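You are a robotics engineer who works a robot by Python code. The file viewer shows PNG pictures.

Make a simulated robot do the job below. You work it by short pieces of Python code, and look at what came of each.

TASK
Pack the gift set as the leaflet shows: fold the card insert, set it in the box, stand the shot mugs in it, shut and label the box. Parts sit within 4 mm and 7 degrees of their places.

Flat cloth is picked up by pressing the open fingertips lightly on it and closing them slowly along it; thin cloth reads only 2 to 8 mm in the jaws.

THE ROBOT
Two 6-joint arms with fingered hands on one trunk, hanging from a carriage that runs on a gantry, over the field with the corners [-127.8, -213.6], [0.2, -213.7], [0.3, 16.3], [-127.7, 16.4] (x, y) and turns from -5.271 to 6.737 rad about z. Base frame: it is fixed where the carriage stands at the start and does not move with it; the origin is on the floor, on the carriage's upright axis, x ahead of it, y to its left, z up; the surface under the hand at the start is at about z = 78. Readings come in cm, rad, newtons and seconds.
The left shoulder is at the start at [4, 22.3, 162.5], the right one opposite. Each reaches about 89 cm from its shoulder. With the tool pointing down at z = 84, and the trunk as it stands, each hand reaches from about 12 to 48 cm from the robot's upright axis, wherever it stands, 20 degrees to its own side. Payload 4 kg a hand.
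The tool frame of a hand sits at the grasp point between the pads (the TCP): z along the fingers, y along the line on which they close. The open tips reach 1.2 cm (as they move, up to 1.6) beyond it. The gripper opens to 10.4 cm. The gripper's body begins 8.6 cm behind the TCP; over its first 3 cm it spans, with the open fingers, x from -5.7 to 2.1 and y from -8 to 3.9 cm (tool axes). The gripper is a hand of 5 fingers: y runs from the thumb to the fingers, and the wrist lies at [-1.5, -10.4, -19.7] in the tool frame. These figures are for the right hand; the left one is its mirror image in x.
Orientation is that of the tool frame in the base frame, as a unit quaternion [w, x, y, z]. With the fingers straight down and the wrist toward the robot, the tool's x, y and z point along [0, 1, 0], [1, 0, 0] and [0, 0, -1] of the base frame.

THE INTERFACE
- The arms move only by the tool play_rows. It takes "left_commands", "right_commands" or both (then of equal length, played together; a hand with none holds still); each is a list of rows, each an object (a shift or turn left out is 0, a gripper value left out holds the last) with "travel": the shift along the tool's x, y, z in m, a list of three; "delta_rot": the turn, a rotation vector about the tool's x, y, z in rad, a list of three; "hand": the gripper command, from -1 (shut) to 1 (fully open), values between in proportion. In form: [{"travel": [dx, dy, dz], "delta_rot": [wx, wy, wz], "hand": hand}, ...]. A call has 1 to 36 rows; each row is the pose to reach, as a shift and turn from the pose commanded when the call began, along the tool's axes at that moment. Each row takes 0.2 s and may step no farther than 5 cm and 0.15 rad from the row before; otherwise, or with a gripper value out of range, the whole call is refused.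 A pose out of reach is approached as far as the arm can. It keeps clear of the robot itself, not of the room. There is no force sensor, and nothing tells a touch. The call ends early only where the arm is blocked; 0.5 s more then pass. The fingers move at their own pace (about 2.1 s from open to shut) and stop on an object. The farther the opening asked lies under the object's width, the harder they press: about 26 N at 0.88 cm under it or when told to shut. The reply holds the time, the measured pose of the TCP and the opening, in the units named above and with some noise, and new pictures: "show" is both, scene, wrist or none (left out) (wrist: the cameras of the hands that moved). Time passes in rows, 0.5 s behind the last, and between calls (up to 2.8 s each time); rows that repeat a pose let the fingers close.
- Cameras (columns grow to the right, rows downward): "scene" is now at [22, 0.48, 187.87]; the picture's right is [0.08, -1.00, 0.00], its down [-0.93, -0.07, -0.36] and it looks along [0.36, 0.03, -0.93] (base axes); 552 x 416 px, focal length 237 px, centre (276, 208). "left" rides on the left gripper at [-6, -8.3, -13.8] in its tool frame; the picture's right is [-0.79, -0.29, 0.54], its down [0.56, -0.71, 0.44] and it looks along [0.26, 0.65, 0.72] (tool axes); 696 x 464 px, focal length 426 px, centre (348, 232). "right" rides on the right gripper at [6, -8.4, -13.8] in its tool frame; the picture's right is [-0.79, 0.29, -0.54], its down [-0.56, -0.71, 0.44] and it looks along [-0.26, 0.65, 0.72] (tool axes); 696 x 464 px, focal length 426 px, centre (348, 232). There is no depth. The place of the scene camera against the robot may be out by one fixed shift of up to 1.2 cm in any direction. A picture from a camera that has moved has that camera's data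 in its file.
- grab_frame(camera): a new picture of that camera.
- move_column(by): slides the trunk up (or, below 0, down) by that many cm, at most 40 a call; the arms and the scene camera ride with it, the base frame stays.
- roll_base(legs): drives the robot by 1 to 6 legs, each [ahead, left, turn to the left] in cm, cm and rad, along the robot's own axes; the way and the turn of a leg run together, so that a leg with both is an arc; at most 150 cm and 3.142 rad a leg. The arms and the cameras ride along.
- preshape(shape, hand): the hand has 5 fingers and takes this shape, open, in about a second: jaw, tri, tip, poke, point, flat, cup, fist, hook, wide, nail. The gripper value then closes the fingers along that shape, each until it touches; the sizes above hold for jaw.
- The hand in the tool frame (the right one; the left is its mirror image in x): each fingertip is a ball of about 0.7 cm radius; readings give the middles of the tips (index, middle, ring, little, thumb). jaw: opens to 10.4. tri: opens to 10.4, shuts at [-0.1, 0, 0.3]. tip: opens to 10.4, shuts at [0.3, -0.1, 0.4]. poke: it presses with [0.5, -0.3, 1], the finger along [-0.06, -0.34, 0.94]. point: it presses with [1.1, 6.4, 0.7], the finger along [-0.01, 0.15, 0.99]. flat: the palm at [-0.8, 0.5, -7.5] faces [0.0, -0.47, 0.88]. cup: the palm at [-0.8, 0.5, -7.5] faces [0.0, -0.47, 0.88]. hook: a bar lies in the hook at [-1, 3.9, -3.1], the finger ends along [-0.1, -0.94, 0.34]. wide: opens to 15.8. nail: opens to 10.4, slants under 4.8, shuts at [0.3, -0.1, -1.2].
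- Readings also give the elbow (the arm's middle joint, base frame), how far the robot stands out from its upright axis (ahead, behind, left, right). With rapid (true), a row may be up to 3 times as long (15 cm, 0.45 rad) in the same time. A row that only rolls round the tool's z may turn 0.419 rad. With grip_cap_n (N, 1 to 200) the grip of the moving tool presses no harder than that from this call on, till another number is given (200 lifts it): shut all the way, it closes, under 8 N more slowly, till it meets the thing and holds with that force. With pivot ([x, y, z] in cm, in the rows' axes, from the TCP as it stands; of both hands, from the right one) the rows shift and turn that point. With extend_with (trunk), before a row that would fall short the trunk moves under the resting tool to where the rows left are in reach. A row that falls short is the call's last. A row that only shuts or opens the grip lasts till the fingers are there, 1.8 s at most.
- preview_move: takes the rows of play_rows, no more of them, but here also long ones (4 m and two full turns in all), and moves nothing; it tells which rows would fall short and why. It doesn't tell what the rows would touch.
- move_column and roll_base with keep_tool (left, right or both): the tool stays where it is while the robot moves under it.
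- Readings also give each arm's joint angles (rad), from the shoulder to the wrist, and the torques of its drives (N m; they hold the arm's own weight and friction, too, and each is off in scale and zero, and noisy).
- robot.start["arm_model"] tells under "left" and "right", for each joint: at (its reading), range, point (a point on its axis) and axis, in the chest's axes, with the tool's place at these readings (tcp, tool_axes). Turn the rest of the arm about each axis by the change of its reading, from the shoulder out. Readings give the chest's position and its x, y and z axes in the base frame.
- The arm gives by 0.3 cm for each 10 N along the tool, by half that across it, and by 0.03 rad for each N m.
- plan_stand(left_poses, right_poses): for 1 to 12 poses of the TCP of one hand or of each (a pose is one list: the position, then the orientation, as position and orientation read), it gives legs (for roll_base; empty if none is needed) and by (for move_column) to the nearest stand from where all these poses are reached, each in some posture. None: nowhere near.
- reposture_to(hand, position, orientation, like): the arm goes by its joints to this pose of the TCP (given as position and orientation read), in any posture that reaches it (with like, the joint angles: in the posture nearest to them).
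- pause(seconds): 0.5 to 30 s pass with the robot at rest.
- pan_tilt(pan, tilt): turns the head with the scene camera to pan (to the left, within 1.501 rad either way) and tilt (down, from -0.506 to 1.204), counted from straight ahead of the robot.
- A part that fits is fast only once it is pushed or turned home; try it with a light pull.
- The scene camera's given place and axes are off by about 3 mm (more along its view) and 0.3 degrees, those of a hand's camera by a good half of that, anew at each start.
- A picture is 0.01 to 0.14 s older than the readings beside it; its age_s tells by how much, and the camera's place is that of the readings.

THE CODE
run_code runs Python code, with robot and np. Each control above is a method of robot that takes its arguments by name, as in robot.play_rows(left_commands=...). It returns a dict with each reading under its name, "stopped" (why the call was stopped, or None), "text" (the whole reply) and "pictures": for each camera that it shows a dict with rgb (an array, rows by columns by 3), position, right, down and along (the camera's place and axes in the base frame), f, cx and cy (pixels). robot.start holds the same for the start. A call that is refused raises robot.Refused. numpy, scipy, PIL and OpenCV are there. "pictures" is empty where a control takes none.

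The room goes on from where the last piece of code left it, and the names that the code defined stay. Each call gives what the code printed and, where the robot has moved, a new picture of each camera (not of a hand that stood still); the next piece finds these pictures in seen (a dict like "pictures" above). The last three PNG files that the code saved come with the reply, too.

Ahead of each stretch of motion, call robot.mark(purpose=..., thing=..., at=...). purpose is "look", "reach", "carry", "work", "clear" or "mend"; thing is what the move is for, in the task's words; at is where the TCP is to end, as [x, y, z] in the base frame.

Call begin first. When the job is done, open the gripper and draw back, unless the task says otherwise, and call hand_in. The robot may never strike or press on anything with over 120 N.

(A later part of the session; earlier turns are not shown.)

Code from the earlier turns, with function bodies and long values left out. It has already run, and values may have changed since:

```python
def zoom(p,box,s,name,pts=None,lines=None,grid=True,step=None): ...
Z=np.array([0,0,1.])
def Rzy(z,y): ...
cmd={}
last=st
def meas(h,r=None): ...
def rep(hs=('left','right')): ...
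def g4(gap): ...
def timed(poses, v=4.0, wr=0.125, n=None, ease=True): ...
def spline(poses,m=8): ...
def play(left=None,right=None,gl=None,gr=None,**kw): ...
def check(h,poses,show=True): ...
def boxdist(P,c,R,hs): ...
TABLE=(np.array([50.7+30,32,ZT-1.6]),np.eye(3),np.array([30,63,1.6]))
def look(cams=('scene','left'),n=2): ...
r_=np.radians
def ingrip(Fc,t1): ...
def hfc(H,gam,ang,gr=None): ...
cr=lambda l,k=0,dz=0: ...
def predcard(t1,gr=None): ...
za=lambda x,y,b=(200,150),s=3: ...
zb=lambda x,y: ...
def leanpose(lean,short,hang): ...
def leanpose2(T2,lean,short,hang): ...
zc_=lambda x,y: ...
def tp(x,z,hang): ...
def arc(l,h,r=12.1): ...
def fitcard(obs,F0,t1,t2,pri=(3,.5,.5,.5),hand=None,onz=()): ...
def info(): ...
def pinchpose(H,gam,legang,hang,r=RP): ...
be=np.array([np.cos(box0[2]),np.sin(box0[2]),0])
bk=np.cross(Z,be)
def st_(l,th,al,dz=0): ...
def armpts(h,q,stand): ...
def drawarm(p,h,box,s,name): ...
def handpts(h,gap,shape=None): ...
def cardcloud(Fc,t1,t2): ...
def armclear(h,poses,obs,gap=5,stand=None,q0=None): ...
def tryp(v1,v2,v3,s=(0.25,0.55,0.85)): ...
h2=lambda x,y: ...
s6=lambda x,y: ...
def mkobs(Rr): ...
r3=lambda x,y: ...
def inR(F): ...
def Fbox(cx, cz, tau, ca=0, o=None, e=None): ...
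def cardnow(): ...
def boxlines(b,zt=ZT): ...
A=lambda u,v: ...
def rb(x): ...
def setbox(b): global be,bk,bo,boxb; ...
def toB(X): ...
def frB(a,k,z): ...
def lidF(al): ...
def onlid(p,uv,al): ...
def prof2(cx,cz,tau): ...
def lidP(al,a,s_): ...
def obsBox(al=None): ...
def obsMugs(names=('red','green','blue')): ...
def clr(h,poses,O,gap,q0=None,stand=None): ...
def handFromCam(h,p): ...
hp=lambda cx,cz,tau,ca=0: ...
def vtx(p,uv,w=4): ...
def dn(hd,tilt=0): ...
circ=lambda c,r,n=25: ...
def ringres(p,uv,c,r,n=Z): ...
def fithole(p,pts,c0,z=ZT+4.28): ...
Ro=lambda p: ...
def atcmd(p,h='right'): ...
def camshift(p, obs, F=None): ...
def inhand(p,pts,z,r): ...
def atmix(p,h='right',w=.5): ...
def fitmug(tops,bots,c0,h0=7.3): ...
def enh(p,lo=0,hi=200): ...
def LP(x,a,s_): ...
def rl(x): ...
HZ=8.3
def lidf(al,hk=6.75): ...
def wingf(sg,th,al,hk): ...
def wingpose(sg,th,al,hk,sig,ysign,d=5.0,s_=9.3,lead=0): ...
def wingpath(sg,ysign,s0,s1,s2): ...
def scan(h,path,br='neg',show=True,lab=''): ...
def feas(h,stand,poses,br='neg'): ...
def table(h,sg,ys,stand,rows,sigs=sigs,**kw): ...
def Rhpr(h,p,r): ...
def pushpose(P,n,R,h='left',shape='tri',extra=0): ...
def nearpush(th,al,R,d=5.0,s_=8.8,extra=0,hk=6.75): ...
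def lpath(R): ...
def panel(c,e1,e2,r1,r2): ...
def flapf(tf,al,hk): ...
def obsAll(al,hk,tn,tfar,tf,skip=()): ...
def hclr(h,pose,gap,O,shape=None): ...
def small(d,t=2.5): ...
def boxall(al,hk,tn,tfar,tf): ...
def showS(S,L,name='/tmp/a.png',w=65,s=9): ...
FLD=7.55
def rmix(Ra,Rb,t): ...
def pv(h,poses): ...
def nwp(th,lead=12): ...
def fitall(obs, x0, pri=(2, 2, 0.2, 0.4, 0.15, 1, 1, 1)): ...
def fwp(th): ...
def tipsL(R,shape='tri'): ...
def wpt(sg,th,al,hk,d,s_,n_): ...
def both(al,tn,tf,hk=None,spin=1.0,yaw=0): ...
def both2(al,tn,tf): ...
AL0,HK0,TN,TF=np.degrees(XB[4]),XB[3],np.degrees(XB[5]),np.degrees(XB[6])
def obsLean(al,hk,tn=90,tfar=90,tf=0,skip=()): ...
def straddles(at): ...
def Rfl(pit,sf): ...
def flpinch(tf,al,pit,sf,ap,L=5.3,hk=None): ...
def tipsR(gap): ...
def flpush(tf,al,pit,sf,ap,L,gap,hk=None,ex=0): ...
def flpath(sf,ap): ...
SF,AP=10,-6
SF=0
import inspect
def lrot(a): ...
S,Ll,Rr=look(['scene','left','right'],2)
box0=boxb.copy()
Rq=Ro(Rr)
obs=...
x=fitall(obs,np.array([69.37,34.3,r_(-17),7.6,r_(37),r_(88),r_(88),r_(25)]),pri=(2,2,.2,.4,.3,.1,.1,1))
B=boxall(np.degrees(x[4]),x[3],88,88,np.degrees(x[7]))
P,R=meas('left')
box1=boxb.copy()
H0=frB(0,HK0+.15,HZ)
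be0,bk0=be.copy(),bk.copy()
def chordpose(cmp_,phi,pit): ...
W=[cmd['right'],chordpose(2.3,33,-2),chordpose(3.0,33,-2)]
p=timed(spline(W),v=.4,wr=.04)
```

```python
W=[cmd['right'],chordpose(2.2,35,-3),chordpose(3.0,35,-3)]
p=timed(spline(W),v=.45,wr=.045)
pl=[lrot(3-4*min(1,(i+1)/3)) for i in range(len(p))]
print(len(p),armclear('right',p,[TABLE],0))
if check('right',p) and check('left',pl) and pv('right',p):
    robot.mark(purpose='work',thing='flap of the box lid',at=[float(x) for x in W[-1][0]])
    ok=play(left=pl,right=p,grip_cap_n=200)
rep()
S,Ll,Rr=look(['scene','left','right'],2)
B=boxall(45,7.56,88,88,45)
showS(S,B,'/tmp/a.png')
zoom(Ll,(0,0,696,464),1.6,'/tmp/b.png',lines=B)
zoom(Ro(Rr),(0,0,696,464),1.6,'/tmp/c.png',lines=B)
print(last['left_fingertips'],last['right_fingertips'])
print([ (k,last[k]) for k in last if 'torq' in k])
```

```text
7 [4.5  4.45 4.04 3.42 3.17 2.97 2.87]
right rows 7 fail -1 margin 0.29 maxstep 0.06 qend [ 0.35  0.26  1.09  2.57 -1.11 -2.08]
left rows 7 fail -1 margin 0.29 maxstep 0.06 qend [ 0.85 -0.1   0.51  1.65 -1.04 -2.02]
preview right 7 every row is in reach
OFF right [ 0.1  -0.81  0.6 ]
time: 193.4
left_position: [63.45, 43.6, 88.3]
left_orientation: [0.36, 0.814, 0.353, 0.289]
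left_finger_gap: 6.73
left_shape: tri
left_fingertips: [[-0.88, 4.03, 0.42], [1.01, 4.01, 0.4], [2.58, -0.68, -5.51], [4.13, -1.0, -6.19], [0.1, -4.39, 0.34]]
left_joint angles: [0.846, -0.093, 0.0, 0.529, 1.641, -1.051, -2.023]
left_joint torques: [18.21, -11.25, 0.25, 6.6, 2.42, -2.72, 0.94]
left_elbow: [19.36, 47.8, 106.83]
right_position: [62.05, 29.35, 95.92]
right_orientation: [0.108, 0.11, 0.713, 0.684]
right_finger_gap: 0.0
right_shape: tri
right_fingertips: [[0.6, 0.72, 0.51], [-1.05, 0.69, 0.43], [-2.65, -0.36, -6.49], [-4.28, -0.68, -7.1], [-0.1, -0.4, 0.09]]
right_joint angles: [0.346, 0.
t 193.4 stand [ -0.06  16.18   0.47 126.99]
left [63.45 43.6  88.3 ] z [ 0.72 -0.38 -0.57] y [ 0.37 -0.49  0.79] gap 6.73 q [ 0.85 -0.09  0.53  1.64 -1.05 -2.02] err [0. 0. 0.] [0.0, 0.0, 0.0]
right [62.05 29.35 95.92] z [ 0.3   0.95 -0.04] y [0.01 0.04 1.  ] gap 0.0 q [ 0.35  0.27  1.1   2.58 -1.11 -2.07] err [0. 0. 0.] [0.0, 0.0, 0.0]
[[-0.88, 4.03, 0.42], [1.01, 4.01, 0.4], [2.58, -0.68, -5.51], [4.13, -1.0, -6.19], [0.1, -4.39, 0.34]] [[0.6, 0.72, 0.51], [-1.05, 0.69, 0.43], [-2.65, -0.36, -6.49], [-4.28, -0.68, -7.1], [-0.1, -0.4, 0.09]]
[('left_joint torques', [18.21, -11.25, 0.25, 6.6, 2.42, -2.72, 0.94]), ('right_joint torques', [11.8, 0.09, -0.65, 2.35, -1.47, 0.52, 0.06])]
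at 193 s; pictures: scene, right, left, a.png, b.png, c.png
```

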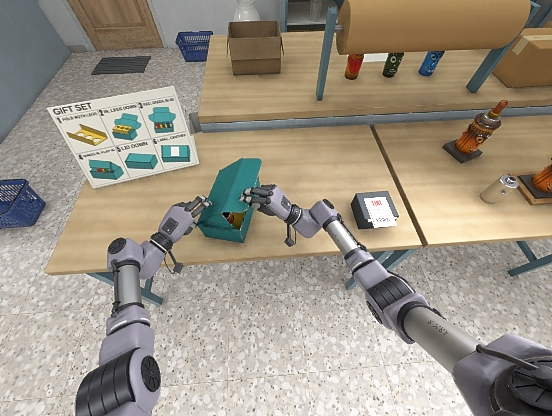

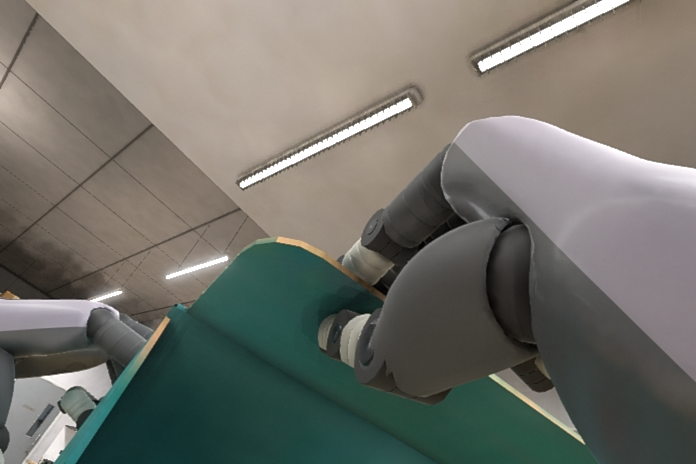

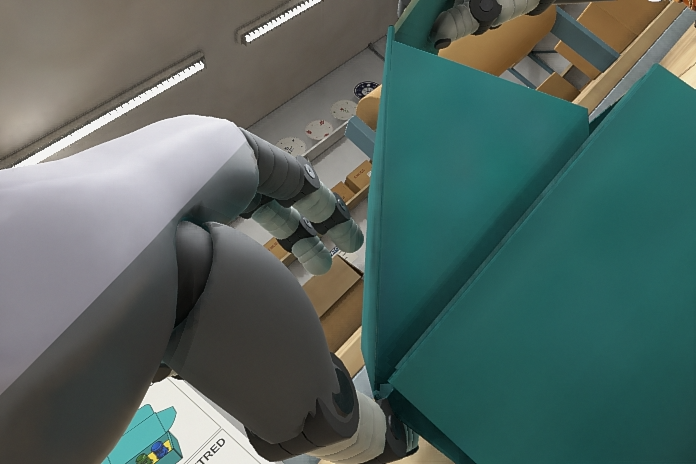

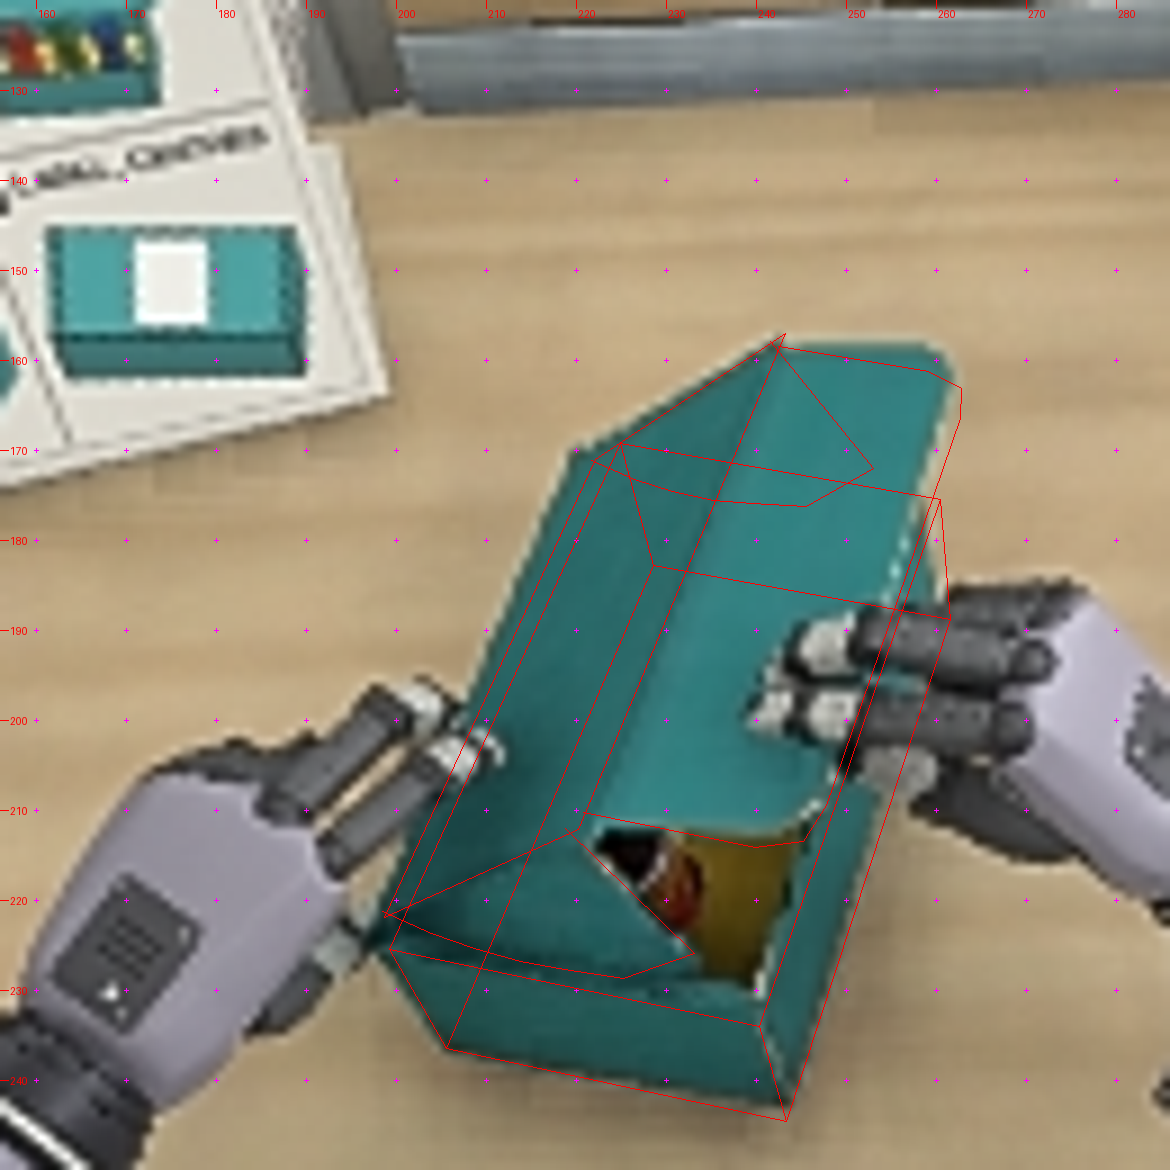

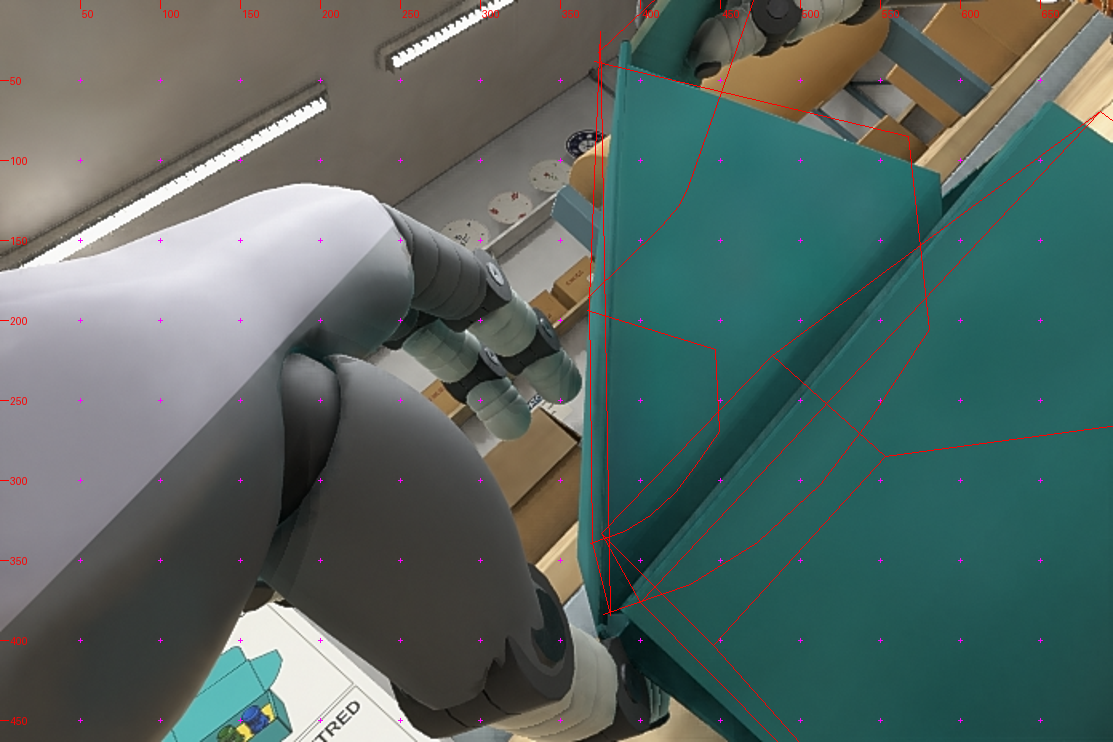

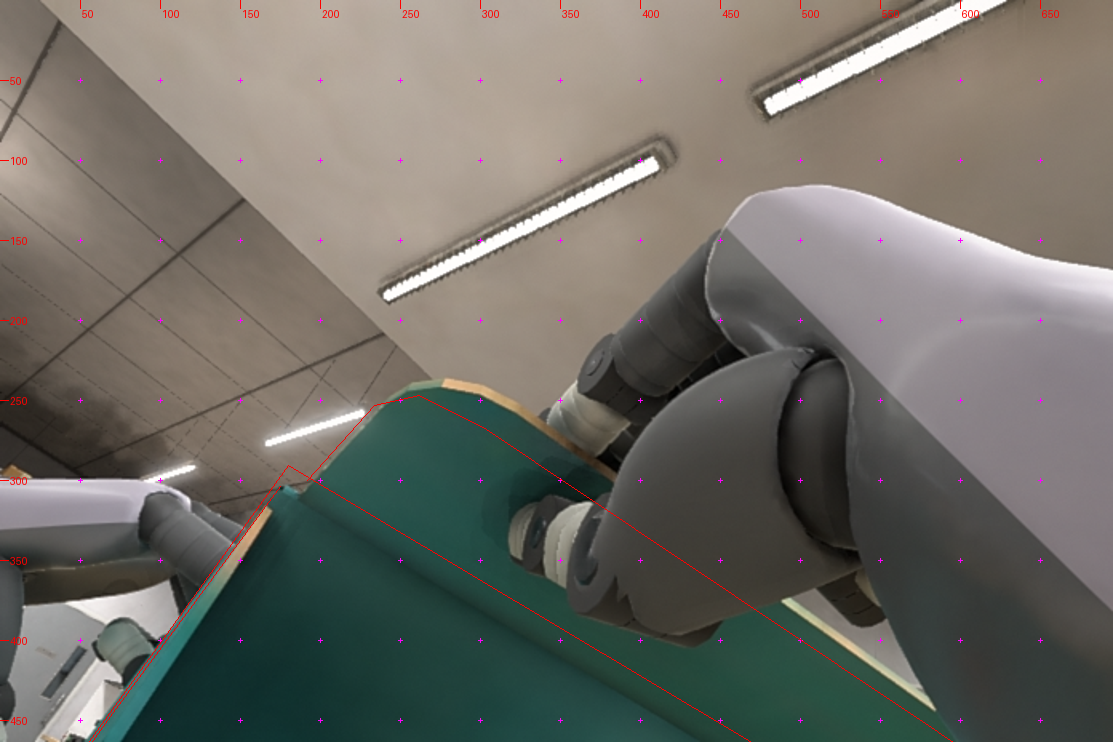

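```python
cmd['right']=p[-1];cmd['left']=pl[-1]
rep()
zoom(S,(190,150,280,250),11,'/tmp/a.png')
zoom(Rr,(130,220,330,380),6,'/tmp/b.png')
zoom(Ll,(340,0,696,464),2.6,'/tmp/c.png')
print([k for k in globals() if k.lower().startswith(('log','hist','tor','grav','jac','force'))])
```

```text
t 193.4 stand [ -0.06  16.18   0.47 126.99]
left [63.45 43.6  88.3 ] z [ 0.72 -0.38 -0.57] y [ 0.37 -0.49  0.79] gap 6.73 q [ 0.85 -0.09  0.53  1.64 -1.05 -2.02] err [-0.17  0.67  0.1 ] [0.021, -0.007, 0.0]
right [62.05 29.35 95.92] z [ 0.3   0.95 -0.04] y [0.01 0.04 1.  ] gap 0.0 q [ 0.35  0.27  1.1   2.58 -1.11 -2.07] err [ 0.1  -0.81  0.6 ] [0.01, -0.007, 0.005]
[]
at 193 s; pictures: a.png, b.png, c.png
```

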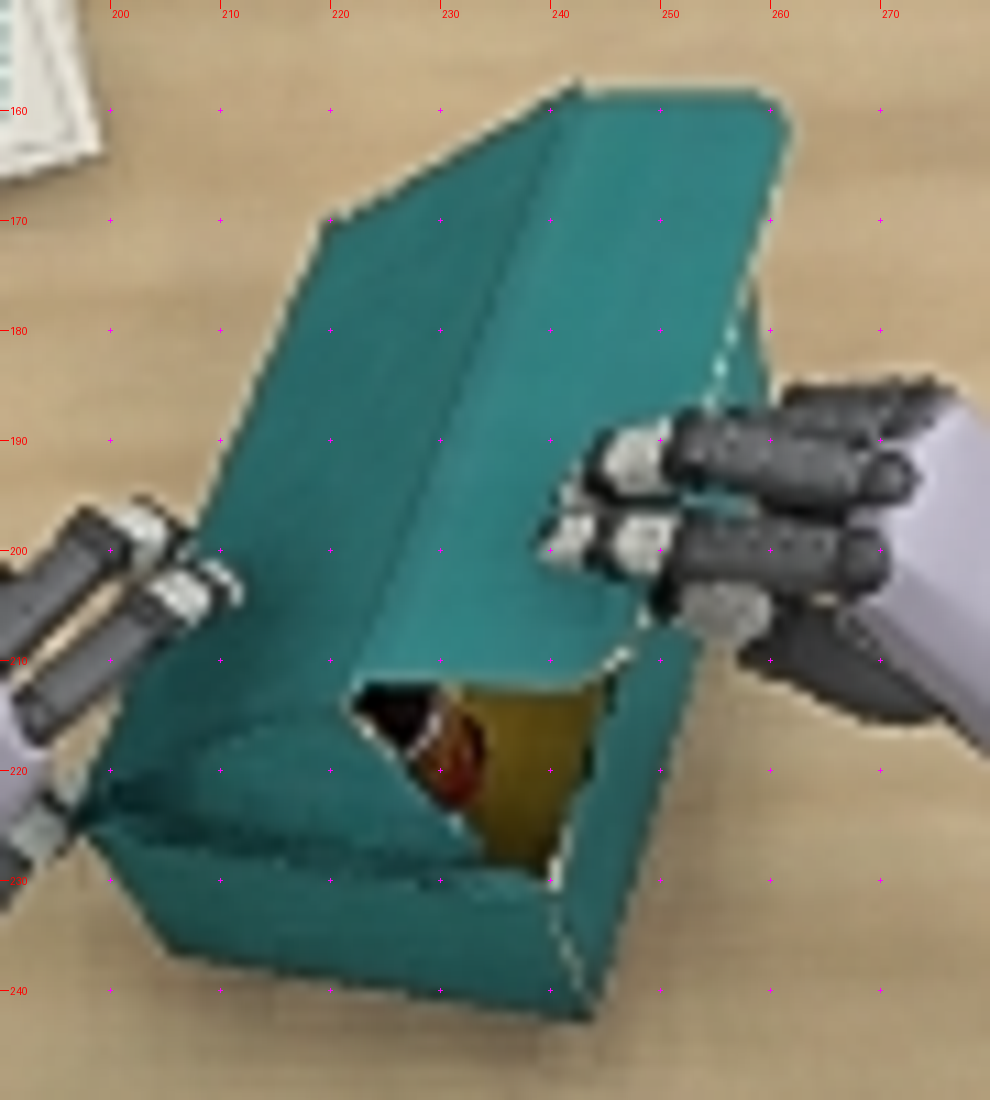

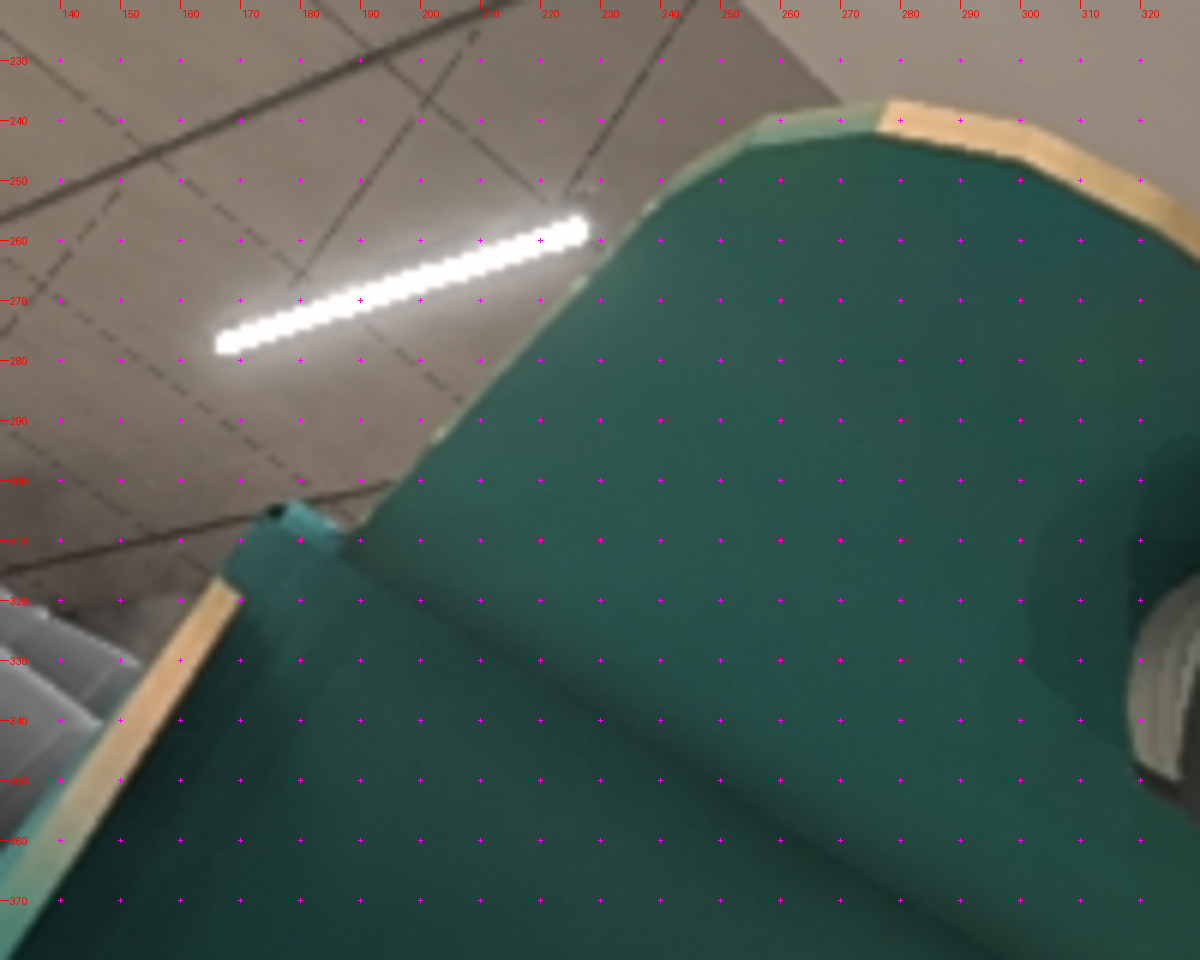

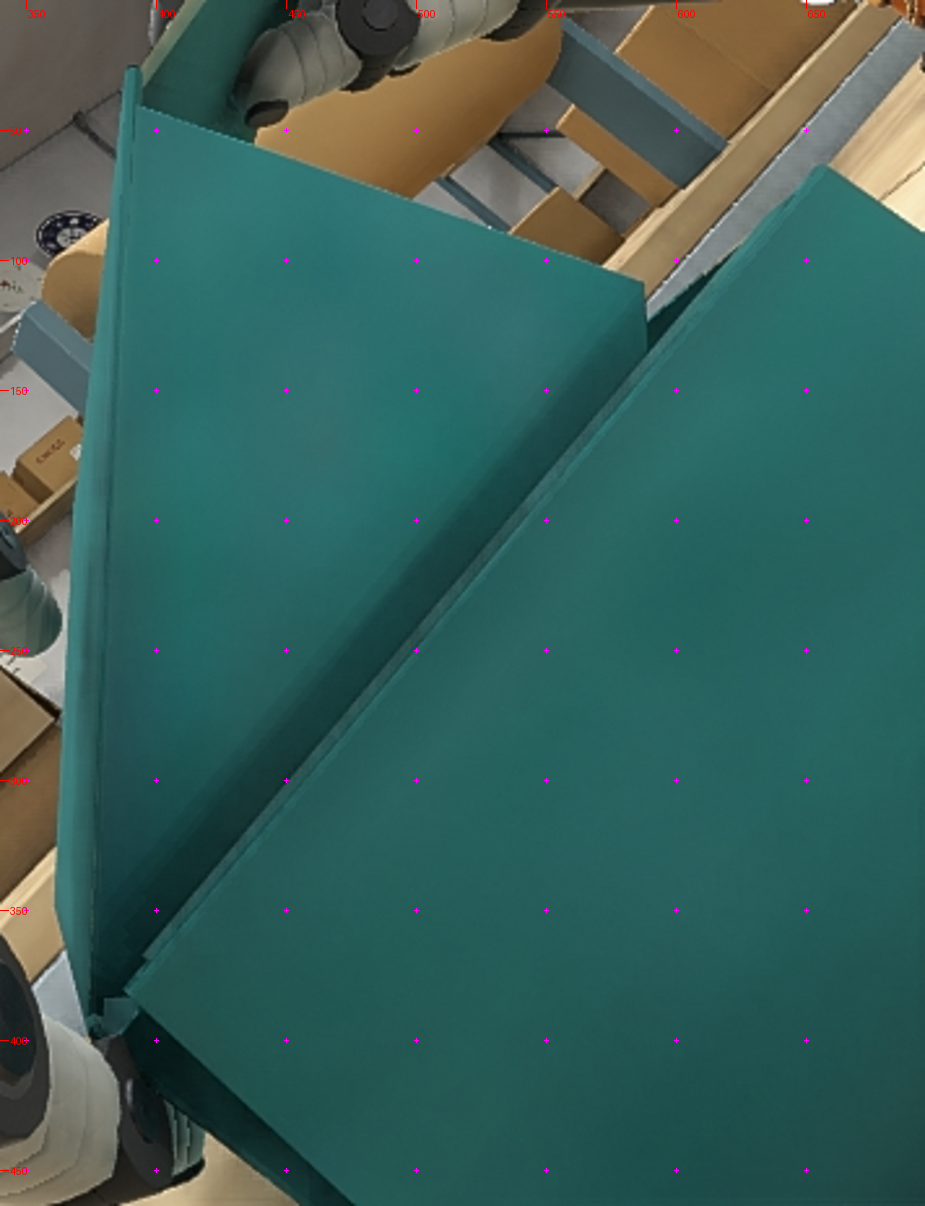

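```python
_play_src=inspect.getsource(play)
exec(_play_src.replace("def play(left=None,right=None,gl=None,gr=None,**kw):","def play(left=None,right=None,gl=None,gr=None,tol=1.0,**kw):").replace(">1.0: print",">tol: print"))
W=[cmd['right'],chordpose(3.9,33.8,-3.5)]
p=timed(spline(W),v=.3,wr=.045)
print(len(p),armclear('right',p,[TABLE],0))
if check('right',p):
    robot.mark(purpose='work',thing='flap of the box lid',at=[float(x) for x in W[-1][0]])
    ok=play(right=p,grip_cap_n=16,tol=1.8)
rep()
S,Ll,Rr=look(['scene','left','right'],2)
zoom(S,(190,150,280,250),11,'/tmp/a.png')
print(last['left_fingertips'],last['right_fingertips'])
print([ (k,last[k]) for k in last if 'torq' in k])
```

```text
5 [2.8  2.66 2.49 2.34 2.28]
right rows 5 fail -1 margin 0.29 maxstep 0.01 qend [ 0.37  0.25  1.05  2.56 -1.12 -2.09]
t 194.9 stand [ -0.12  16.21   0.47 127.1 ]
left [63.43 43.7  88.18] z [ 0.72 -0.38 -0.57] y [ 0.37 -0.49  0.79] gap 6.67 q [ 0.84 -0.09  0.53  1.65 -1.05 -2.02] err [-0.19  0.77 -0.02] [0.014, -0.004, 0.002]
right [62.2  30.22 95.15] z [ 0.3   0.95 -0.05] y [0.01 0.05 1.  ] gap 0.0 q [ 0.37  0.26  1.06  2.57 -1.13 -2.09] err [ 0.08 -0.48  0.6 ] [0.011, -0.008, 0.005]
[[-0.88, 4.03, 0.42], [1.01, 4.01, 0.4], [2.58, -0.68, -5.51], [4.13, -1.0, -6.19], [-0.11, -4.15, 0.34]] [[0.6, 0.72, 0.51], [-1.02, 0.71, 0.28], [-2.65, -0.36, -6.49], [-4.28, -0.68, -7.1], [-0.07, -0.69, 0.21]]
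[('left_joint torques', [18.52, -10.99, 0.36, 7.4, 2.13, -2.17, 0.62]), ('right_joint torques', [13.04, 1.22, -0.4, 3.18, -0.81, 0.16, 0.06])]
at 195 s; pictures: scene, right, a.png
```

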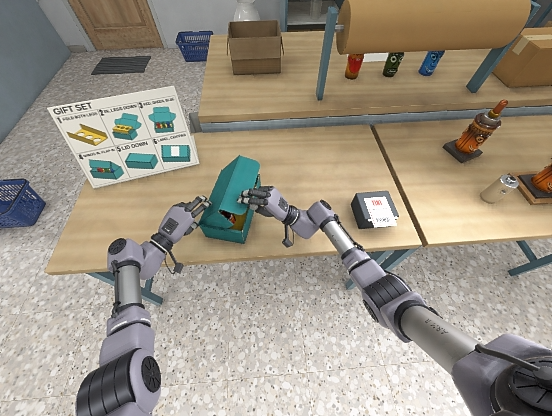

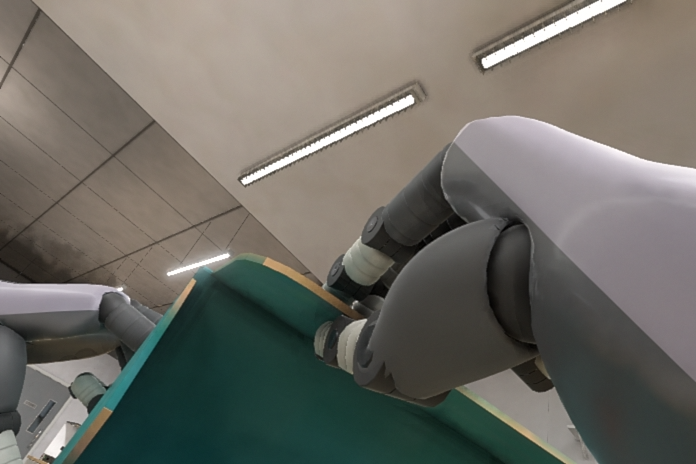

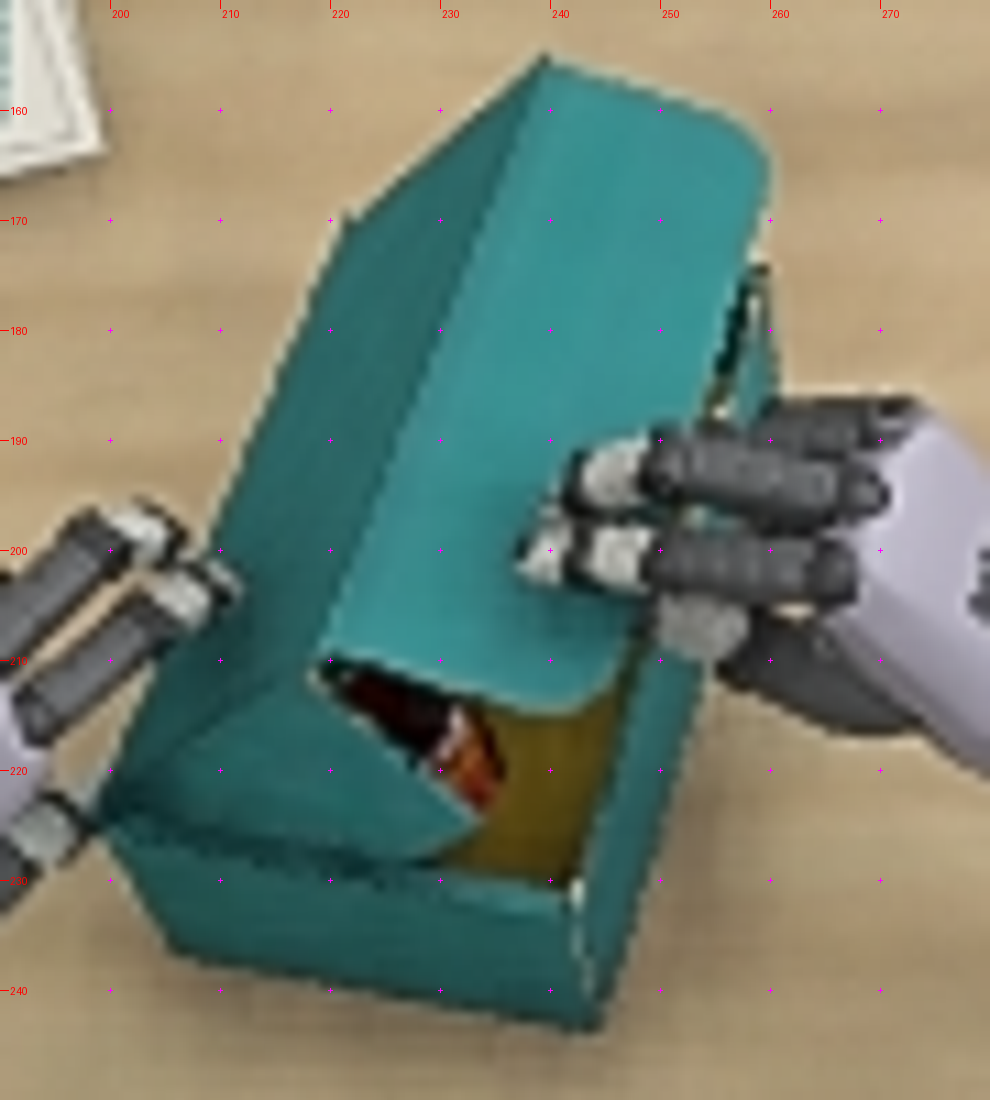

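```python
Rq=Ro(Rr)
zoom(Rr,(130,220,330,380),6,'/tmp/b.png')
zoom(Ll,(300,0,696,464),2.6,'/tmp/c.png')
obs=[(S,('b',-12.35,-6.93,0),(244.5,243.7)),(S,('b',-12.35,6.93,0),(206,236.3)),(S,('b',-12.35,-6.93,8.2),(242,232.5)),(S,('b',12.35,-6.93,8.2),(259.7,174.3)),
 (S,('l',11.2,13.3,-.15),(239.3,154.8)),(S,('l',11.2,0,-.15),(221.3,170.2)),(S,('x',8.55,FLD,.0),(260,165)),(S,('x',-8.55,FLD,.0),(245,212.5)),(S,('x',-10.55,0,.15),(219.5,210)),
 (Rq,('l',-11.2,13.3,0),(201,269)),(Rq,('x',0,FLD,-.15),('x',8,FLD,-.15),(458,390)),(Rq,('x',0,FLD,-.15),('x',8,FLD,-.15),(570,463))]
x=fitall(obs,np.array([69.5,34.5,r_(-17),7.5,r_(50),r_(88),r_(88),r_(65)]),pri=(2,2,.2,.4,.3,.1,.1,1))
B=boxall(np.degrees(x[4]),x[3],88,88,np.degrees(x[7]))
showS(S,B,'/tmp/a.png')
print(toB(meas('right')[0]),toB(cmd['right'][0]))
P,R=meas('left');print([toB(P+R@np.array(t)) for t in last['left_fingertips']])
```

```text
res [-0.2  0.7  0.4  1.1 -0.9  1.6  0.1  0.7  0.8 -0.5 -1.1  0.9 -0.1  3.8  2.3 -4.1 -0.7 -3.1  0.8  0.6  0.5 -0.6]
box [69.56 34.76] yaw -15.8 hk 7.55 al,near,far,flap [48.83 88.   88.   61.79] sd [0.12 0.12] 0.19272525723644857 [0.45 0.86 5.73 5.73 1.82]
[-5.85 -6.37 17.1 ] [-6.05 -5.94 16.5 ]
[array([-6.34,  4.58, 12.9 ]), array([-5.71,  6.31, 13.29]), array([-12.18,  10.49,  13.29]), array([-12.34,  12.15,  13.75]), array([-10.13,   8.3 ,   6.62])]
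at 195 s; pictures: b.png, c.png, a.png
```

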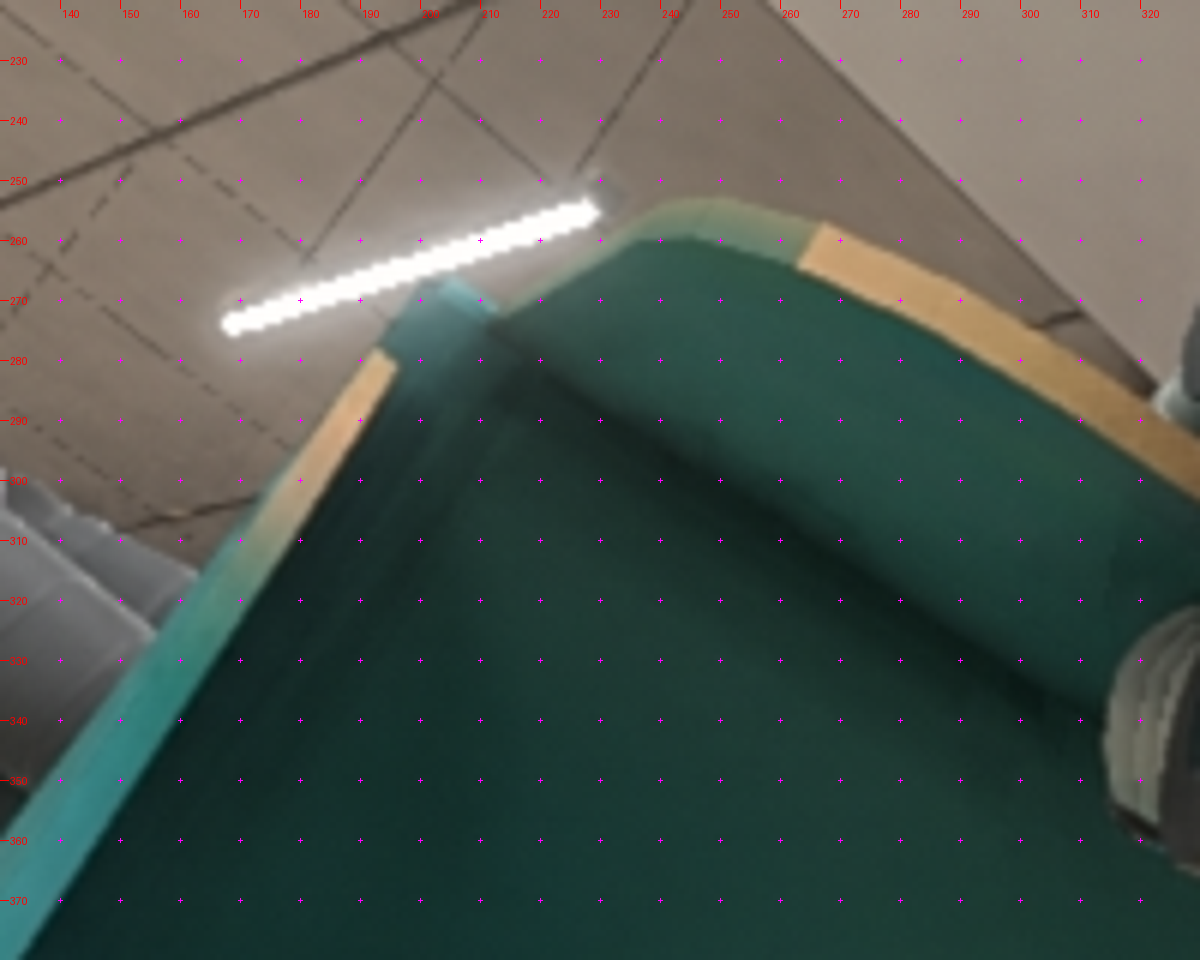

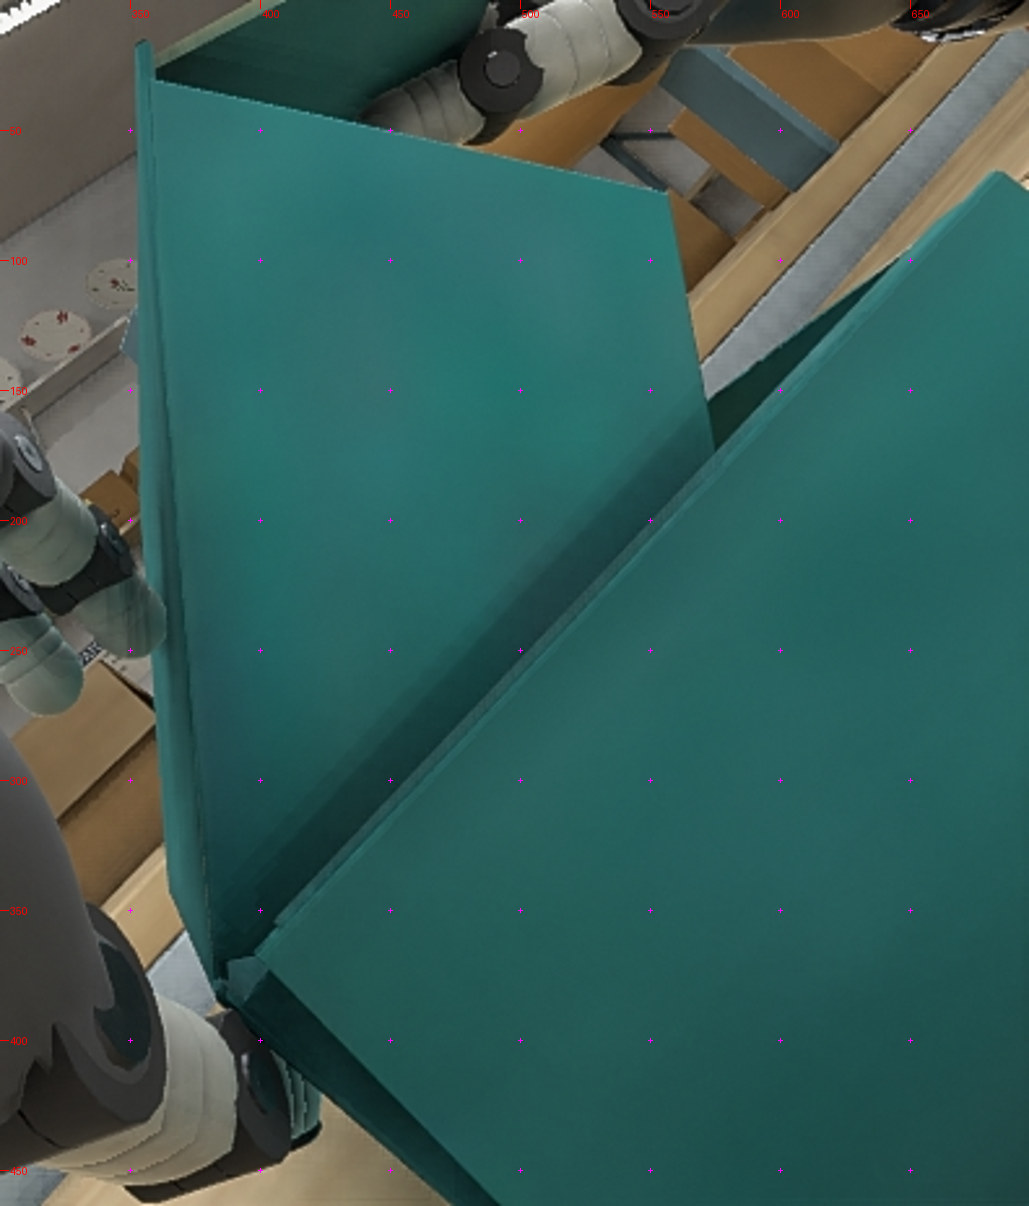

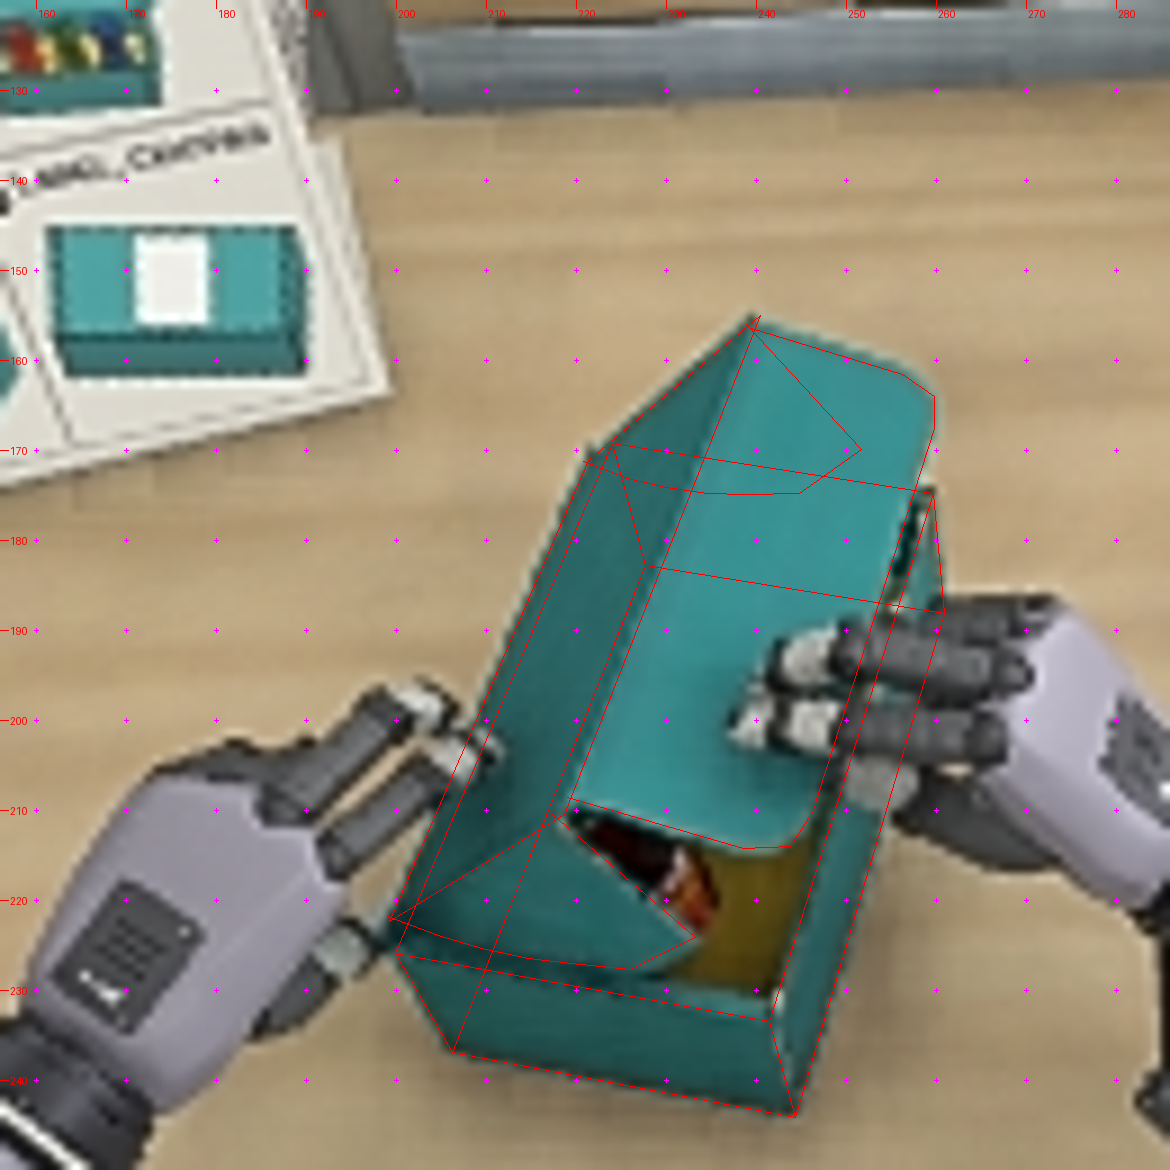

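```python
HK0=7.55
cur=flpush(62,48.8,-3.5,SF,AP,5.3,0.0)
off=cmd['right'][0]-cur[0];print('off',off@be,off@bk,off[2],'meas off',(meas('right')[0]-cur[0])@np.column_stack([be,bk,Z]))
K=[(62,48.8,-3.5,5.3,0.,1),(69,47.3,-8.5,5.25,1.0,.8),(77,46.2,-15,5.05,2.8,.6),(85,45.4,-21.5,4.9,4.2,.5),(93,44.8,-28,4.7,4.5,.4)]
def kp(k):
    P,R=flpush(k[0],k[1],k[2],SF,AP,k[3],k[4]);return P+k[5]*(off-(off@bk)*bk*(1-k[5])),R
from scipy.interpolate import PchipInterpolator
def kpath(K,n):
    K=np.array(K,float);f=PchipInterpolator(np.arange(len(K)),K);k=np.arange(n)+.5;vel=np.minimum(1,np.minimum(k+.3,n-k+.3)/2.2);t=np.cumsum(vel)/vel.sum()*(len(K)-1)
    return [f(min(a,len(K)-1)) for a in t]
KK=kpath(K,11);p=[kp(k) for k in KK]
for k,ps in zip(KK,p):
    O=obsLean(k[1],HK0,88,88,k[0])
    L=handpts('right',k[4]);Pw=L[:,:3]@ps[1].T+ps[0];d=boxdist(Pw,*O['flap'])-L[:,3]
    print(np.round(k,1),toB(ps[0]),'thumb-flap %.1f'%d[28:35].min(),'ring %.1f'%d[14:28].min(),hclr('right',ps,k[4],{q:O[q] for q in('front','near','table')}))
print(armclear('right',p,[TABLE],3));check('right',p);pv('right',p)
```

```text
off 0.14710316071705018 0.9299282603296017 -0.704976260833547 meas off [ 0.35  0.49 -0.1 ]
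[63.  48.5 -4.2  5.3  0.1  1. ] [-6.05 -6.04 16.31] thumb-flap 0.6 ring -0.1 {'front': 5.2, 'near': 7.1, 'table': 2.6}
[65.4 48.  -5.8  5.3  0.4  0.9] [-6.06 -6.24 15.87] thumb-flap 0.8 ring 0.1 {'front': 4.8, 'near': 6.9, 'table': 2.7}
[68.5 47.4 -8.1  5.3  0.9  0.8] [-6.06 -6.46 15.29] thumb-flap 0.9 ring 0.3 {'front': 4.4, 'near': 6.6, 'table': 3.0}
[ 71.8  46.9 -10.7   5.2   1.6   0.7] [-6.06 -6.64 14.65] thumb-flap 1.1 ring 0.6 {'front': 3.8, 'near': 6.2, 'table': 3.3}
[ 75.3  46.4 -13.6   5.1   2.4   0.6] [-6.05 -6.8  13.98] thumb-flap 1.5 ring 0.9 {'front': 3.1, 'near': 5.7, 'table': 3.7}
[ 78.7  46.  -16.4   5.    3.2   0.6] [-6.04 -6.93 13.38] thumb-flap 1.9 ring 1.2 {'front': 2.2, 'near': 5.3, 'table': 4.2}
[ 82.1  45.7 -19.2   5.    3.8   0.5] [-6.03 -7.04 12.81] thumb-flap 2.3 ring 1.4 {'front': 1.4, 'near': 5.0, 'table': 4.7}
[ 85.5  45.4 -21.9   4.9   4.2   0.5] [-6.03 -7.1  12.43] thumb-flap 2.4 ring 1.7 {'front': 1.1, 'near': 4.9, 'table': 5.3}
[ 89.   45.1 -24.7   4.8   4.4   0.5] [-6.03 -7.11 12.2 ] thumb-flap 2.4 ring 2.0 {'front': 1.0, 'near': 4.9, 'table': 6.2}
[ 91.8  44.9 -27.    4.7   4.5   0.4] [-6.03 -7.08 12.07] thumb-flap 2.4 ring 2.3 {'front': 1.0, 'near': 4.8, 'table': 6.9}
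[ 93.   44.8 -28.    4.7   4.5   0.4] [-6.03 -7.06 12.03] thumb-flap 2.4 ring 2.4 {'front': 1.0, 'near': 4.8, 'table': 7.3}
[2.34 2.49 2.73 3.05 3.46 3.92 4.42 5.12 5.96 6.71 7.07]
right rows 11 fail -1 margin 0.33 maxstep 0.09 qend [ 0.27  0.29  1.4   1.97 -0.87 -1.57]
preview right 11 every row is in reach
at 195 s; pictures: scene
```

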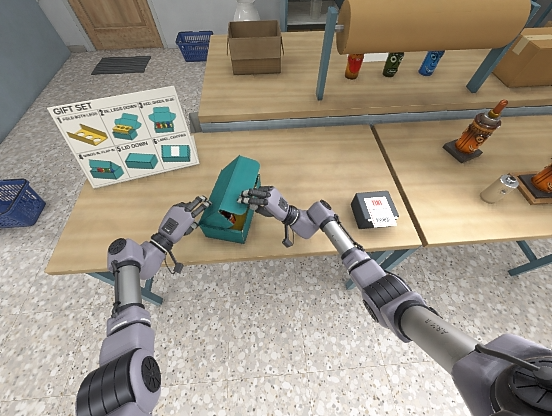

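```python
robot.mark(purpose='work',thing='flap of the box lid',at=[float(x) for x in p[-1][0]])
ok=play(right=p,gr=[g4(k[4]) for k in KK],grip_cap_n=200,tol=1.8)
rep()
S,Ll,Rr=look(['scene','left','right'],2)
B=boxall(44.8,HK0,88,88,93)
showS(S,B,'/tmp/a.png')
zoom(Ll,(0,0,696,464),1.6,'/tmp/b.png',lines=B)
zoom(Ro(Rr),(0,0,696,464),1.6,'/tmp/c.png',lines=B)
print(last['left_fingertips'],last['right_fingertips'])
print([ (k,last[k]) for k in last if 'torq' in k])
```

```text
t 197.7 stand [ -0.15  16.22   0.47 127.09]
left [63.41 43.47 88.28] z [ 0.72 -0.39 -0.57] y [ 0.37 -0.48  0.79] gap 6.49 q [ 0.84 -0.1   0.54  1.64 -1.05 -2.01] err [-0.21  0.54  0.08] [0.011, -0.001, 0.001]
right [61.76 29.24 90.44] z [ 0.24  0.85 -0.46] y [0.12 0.45 0.89] gap 4.52 q [ 0.26  0.29  1.41  1.98 -0.87 -1.57] err [-0.08 -0.37  0.36] [0.005, -0.004, 0.005]
[[-0.88, 4.03, 0.42], [1.01, 4.01, 0.4], [2.58, -0.68, -5.51], [4.13, -1.0, -6.19], [-0.05, -4.13, 0.28]] [[0.83, 3.14, 0.42], [-0.93, 3.02, 0.29], [-2.6, -0.58, -5.55], [-4.11, -0.99, -6.17], [-0.03, -3.04, 0.3]]
[('left_joint torques', [19.23, -7.3, 0.31, 7.77, 1.81, -1.13, 0.38]), ('right_joint torques', [12.78, 5.22, -0.54, 5.05, 0.53, -0.41, 0.2])]
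at 198 s; pictures: scene, right, a.png, b.png, c.png
```

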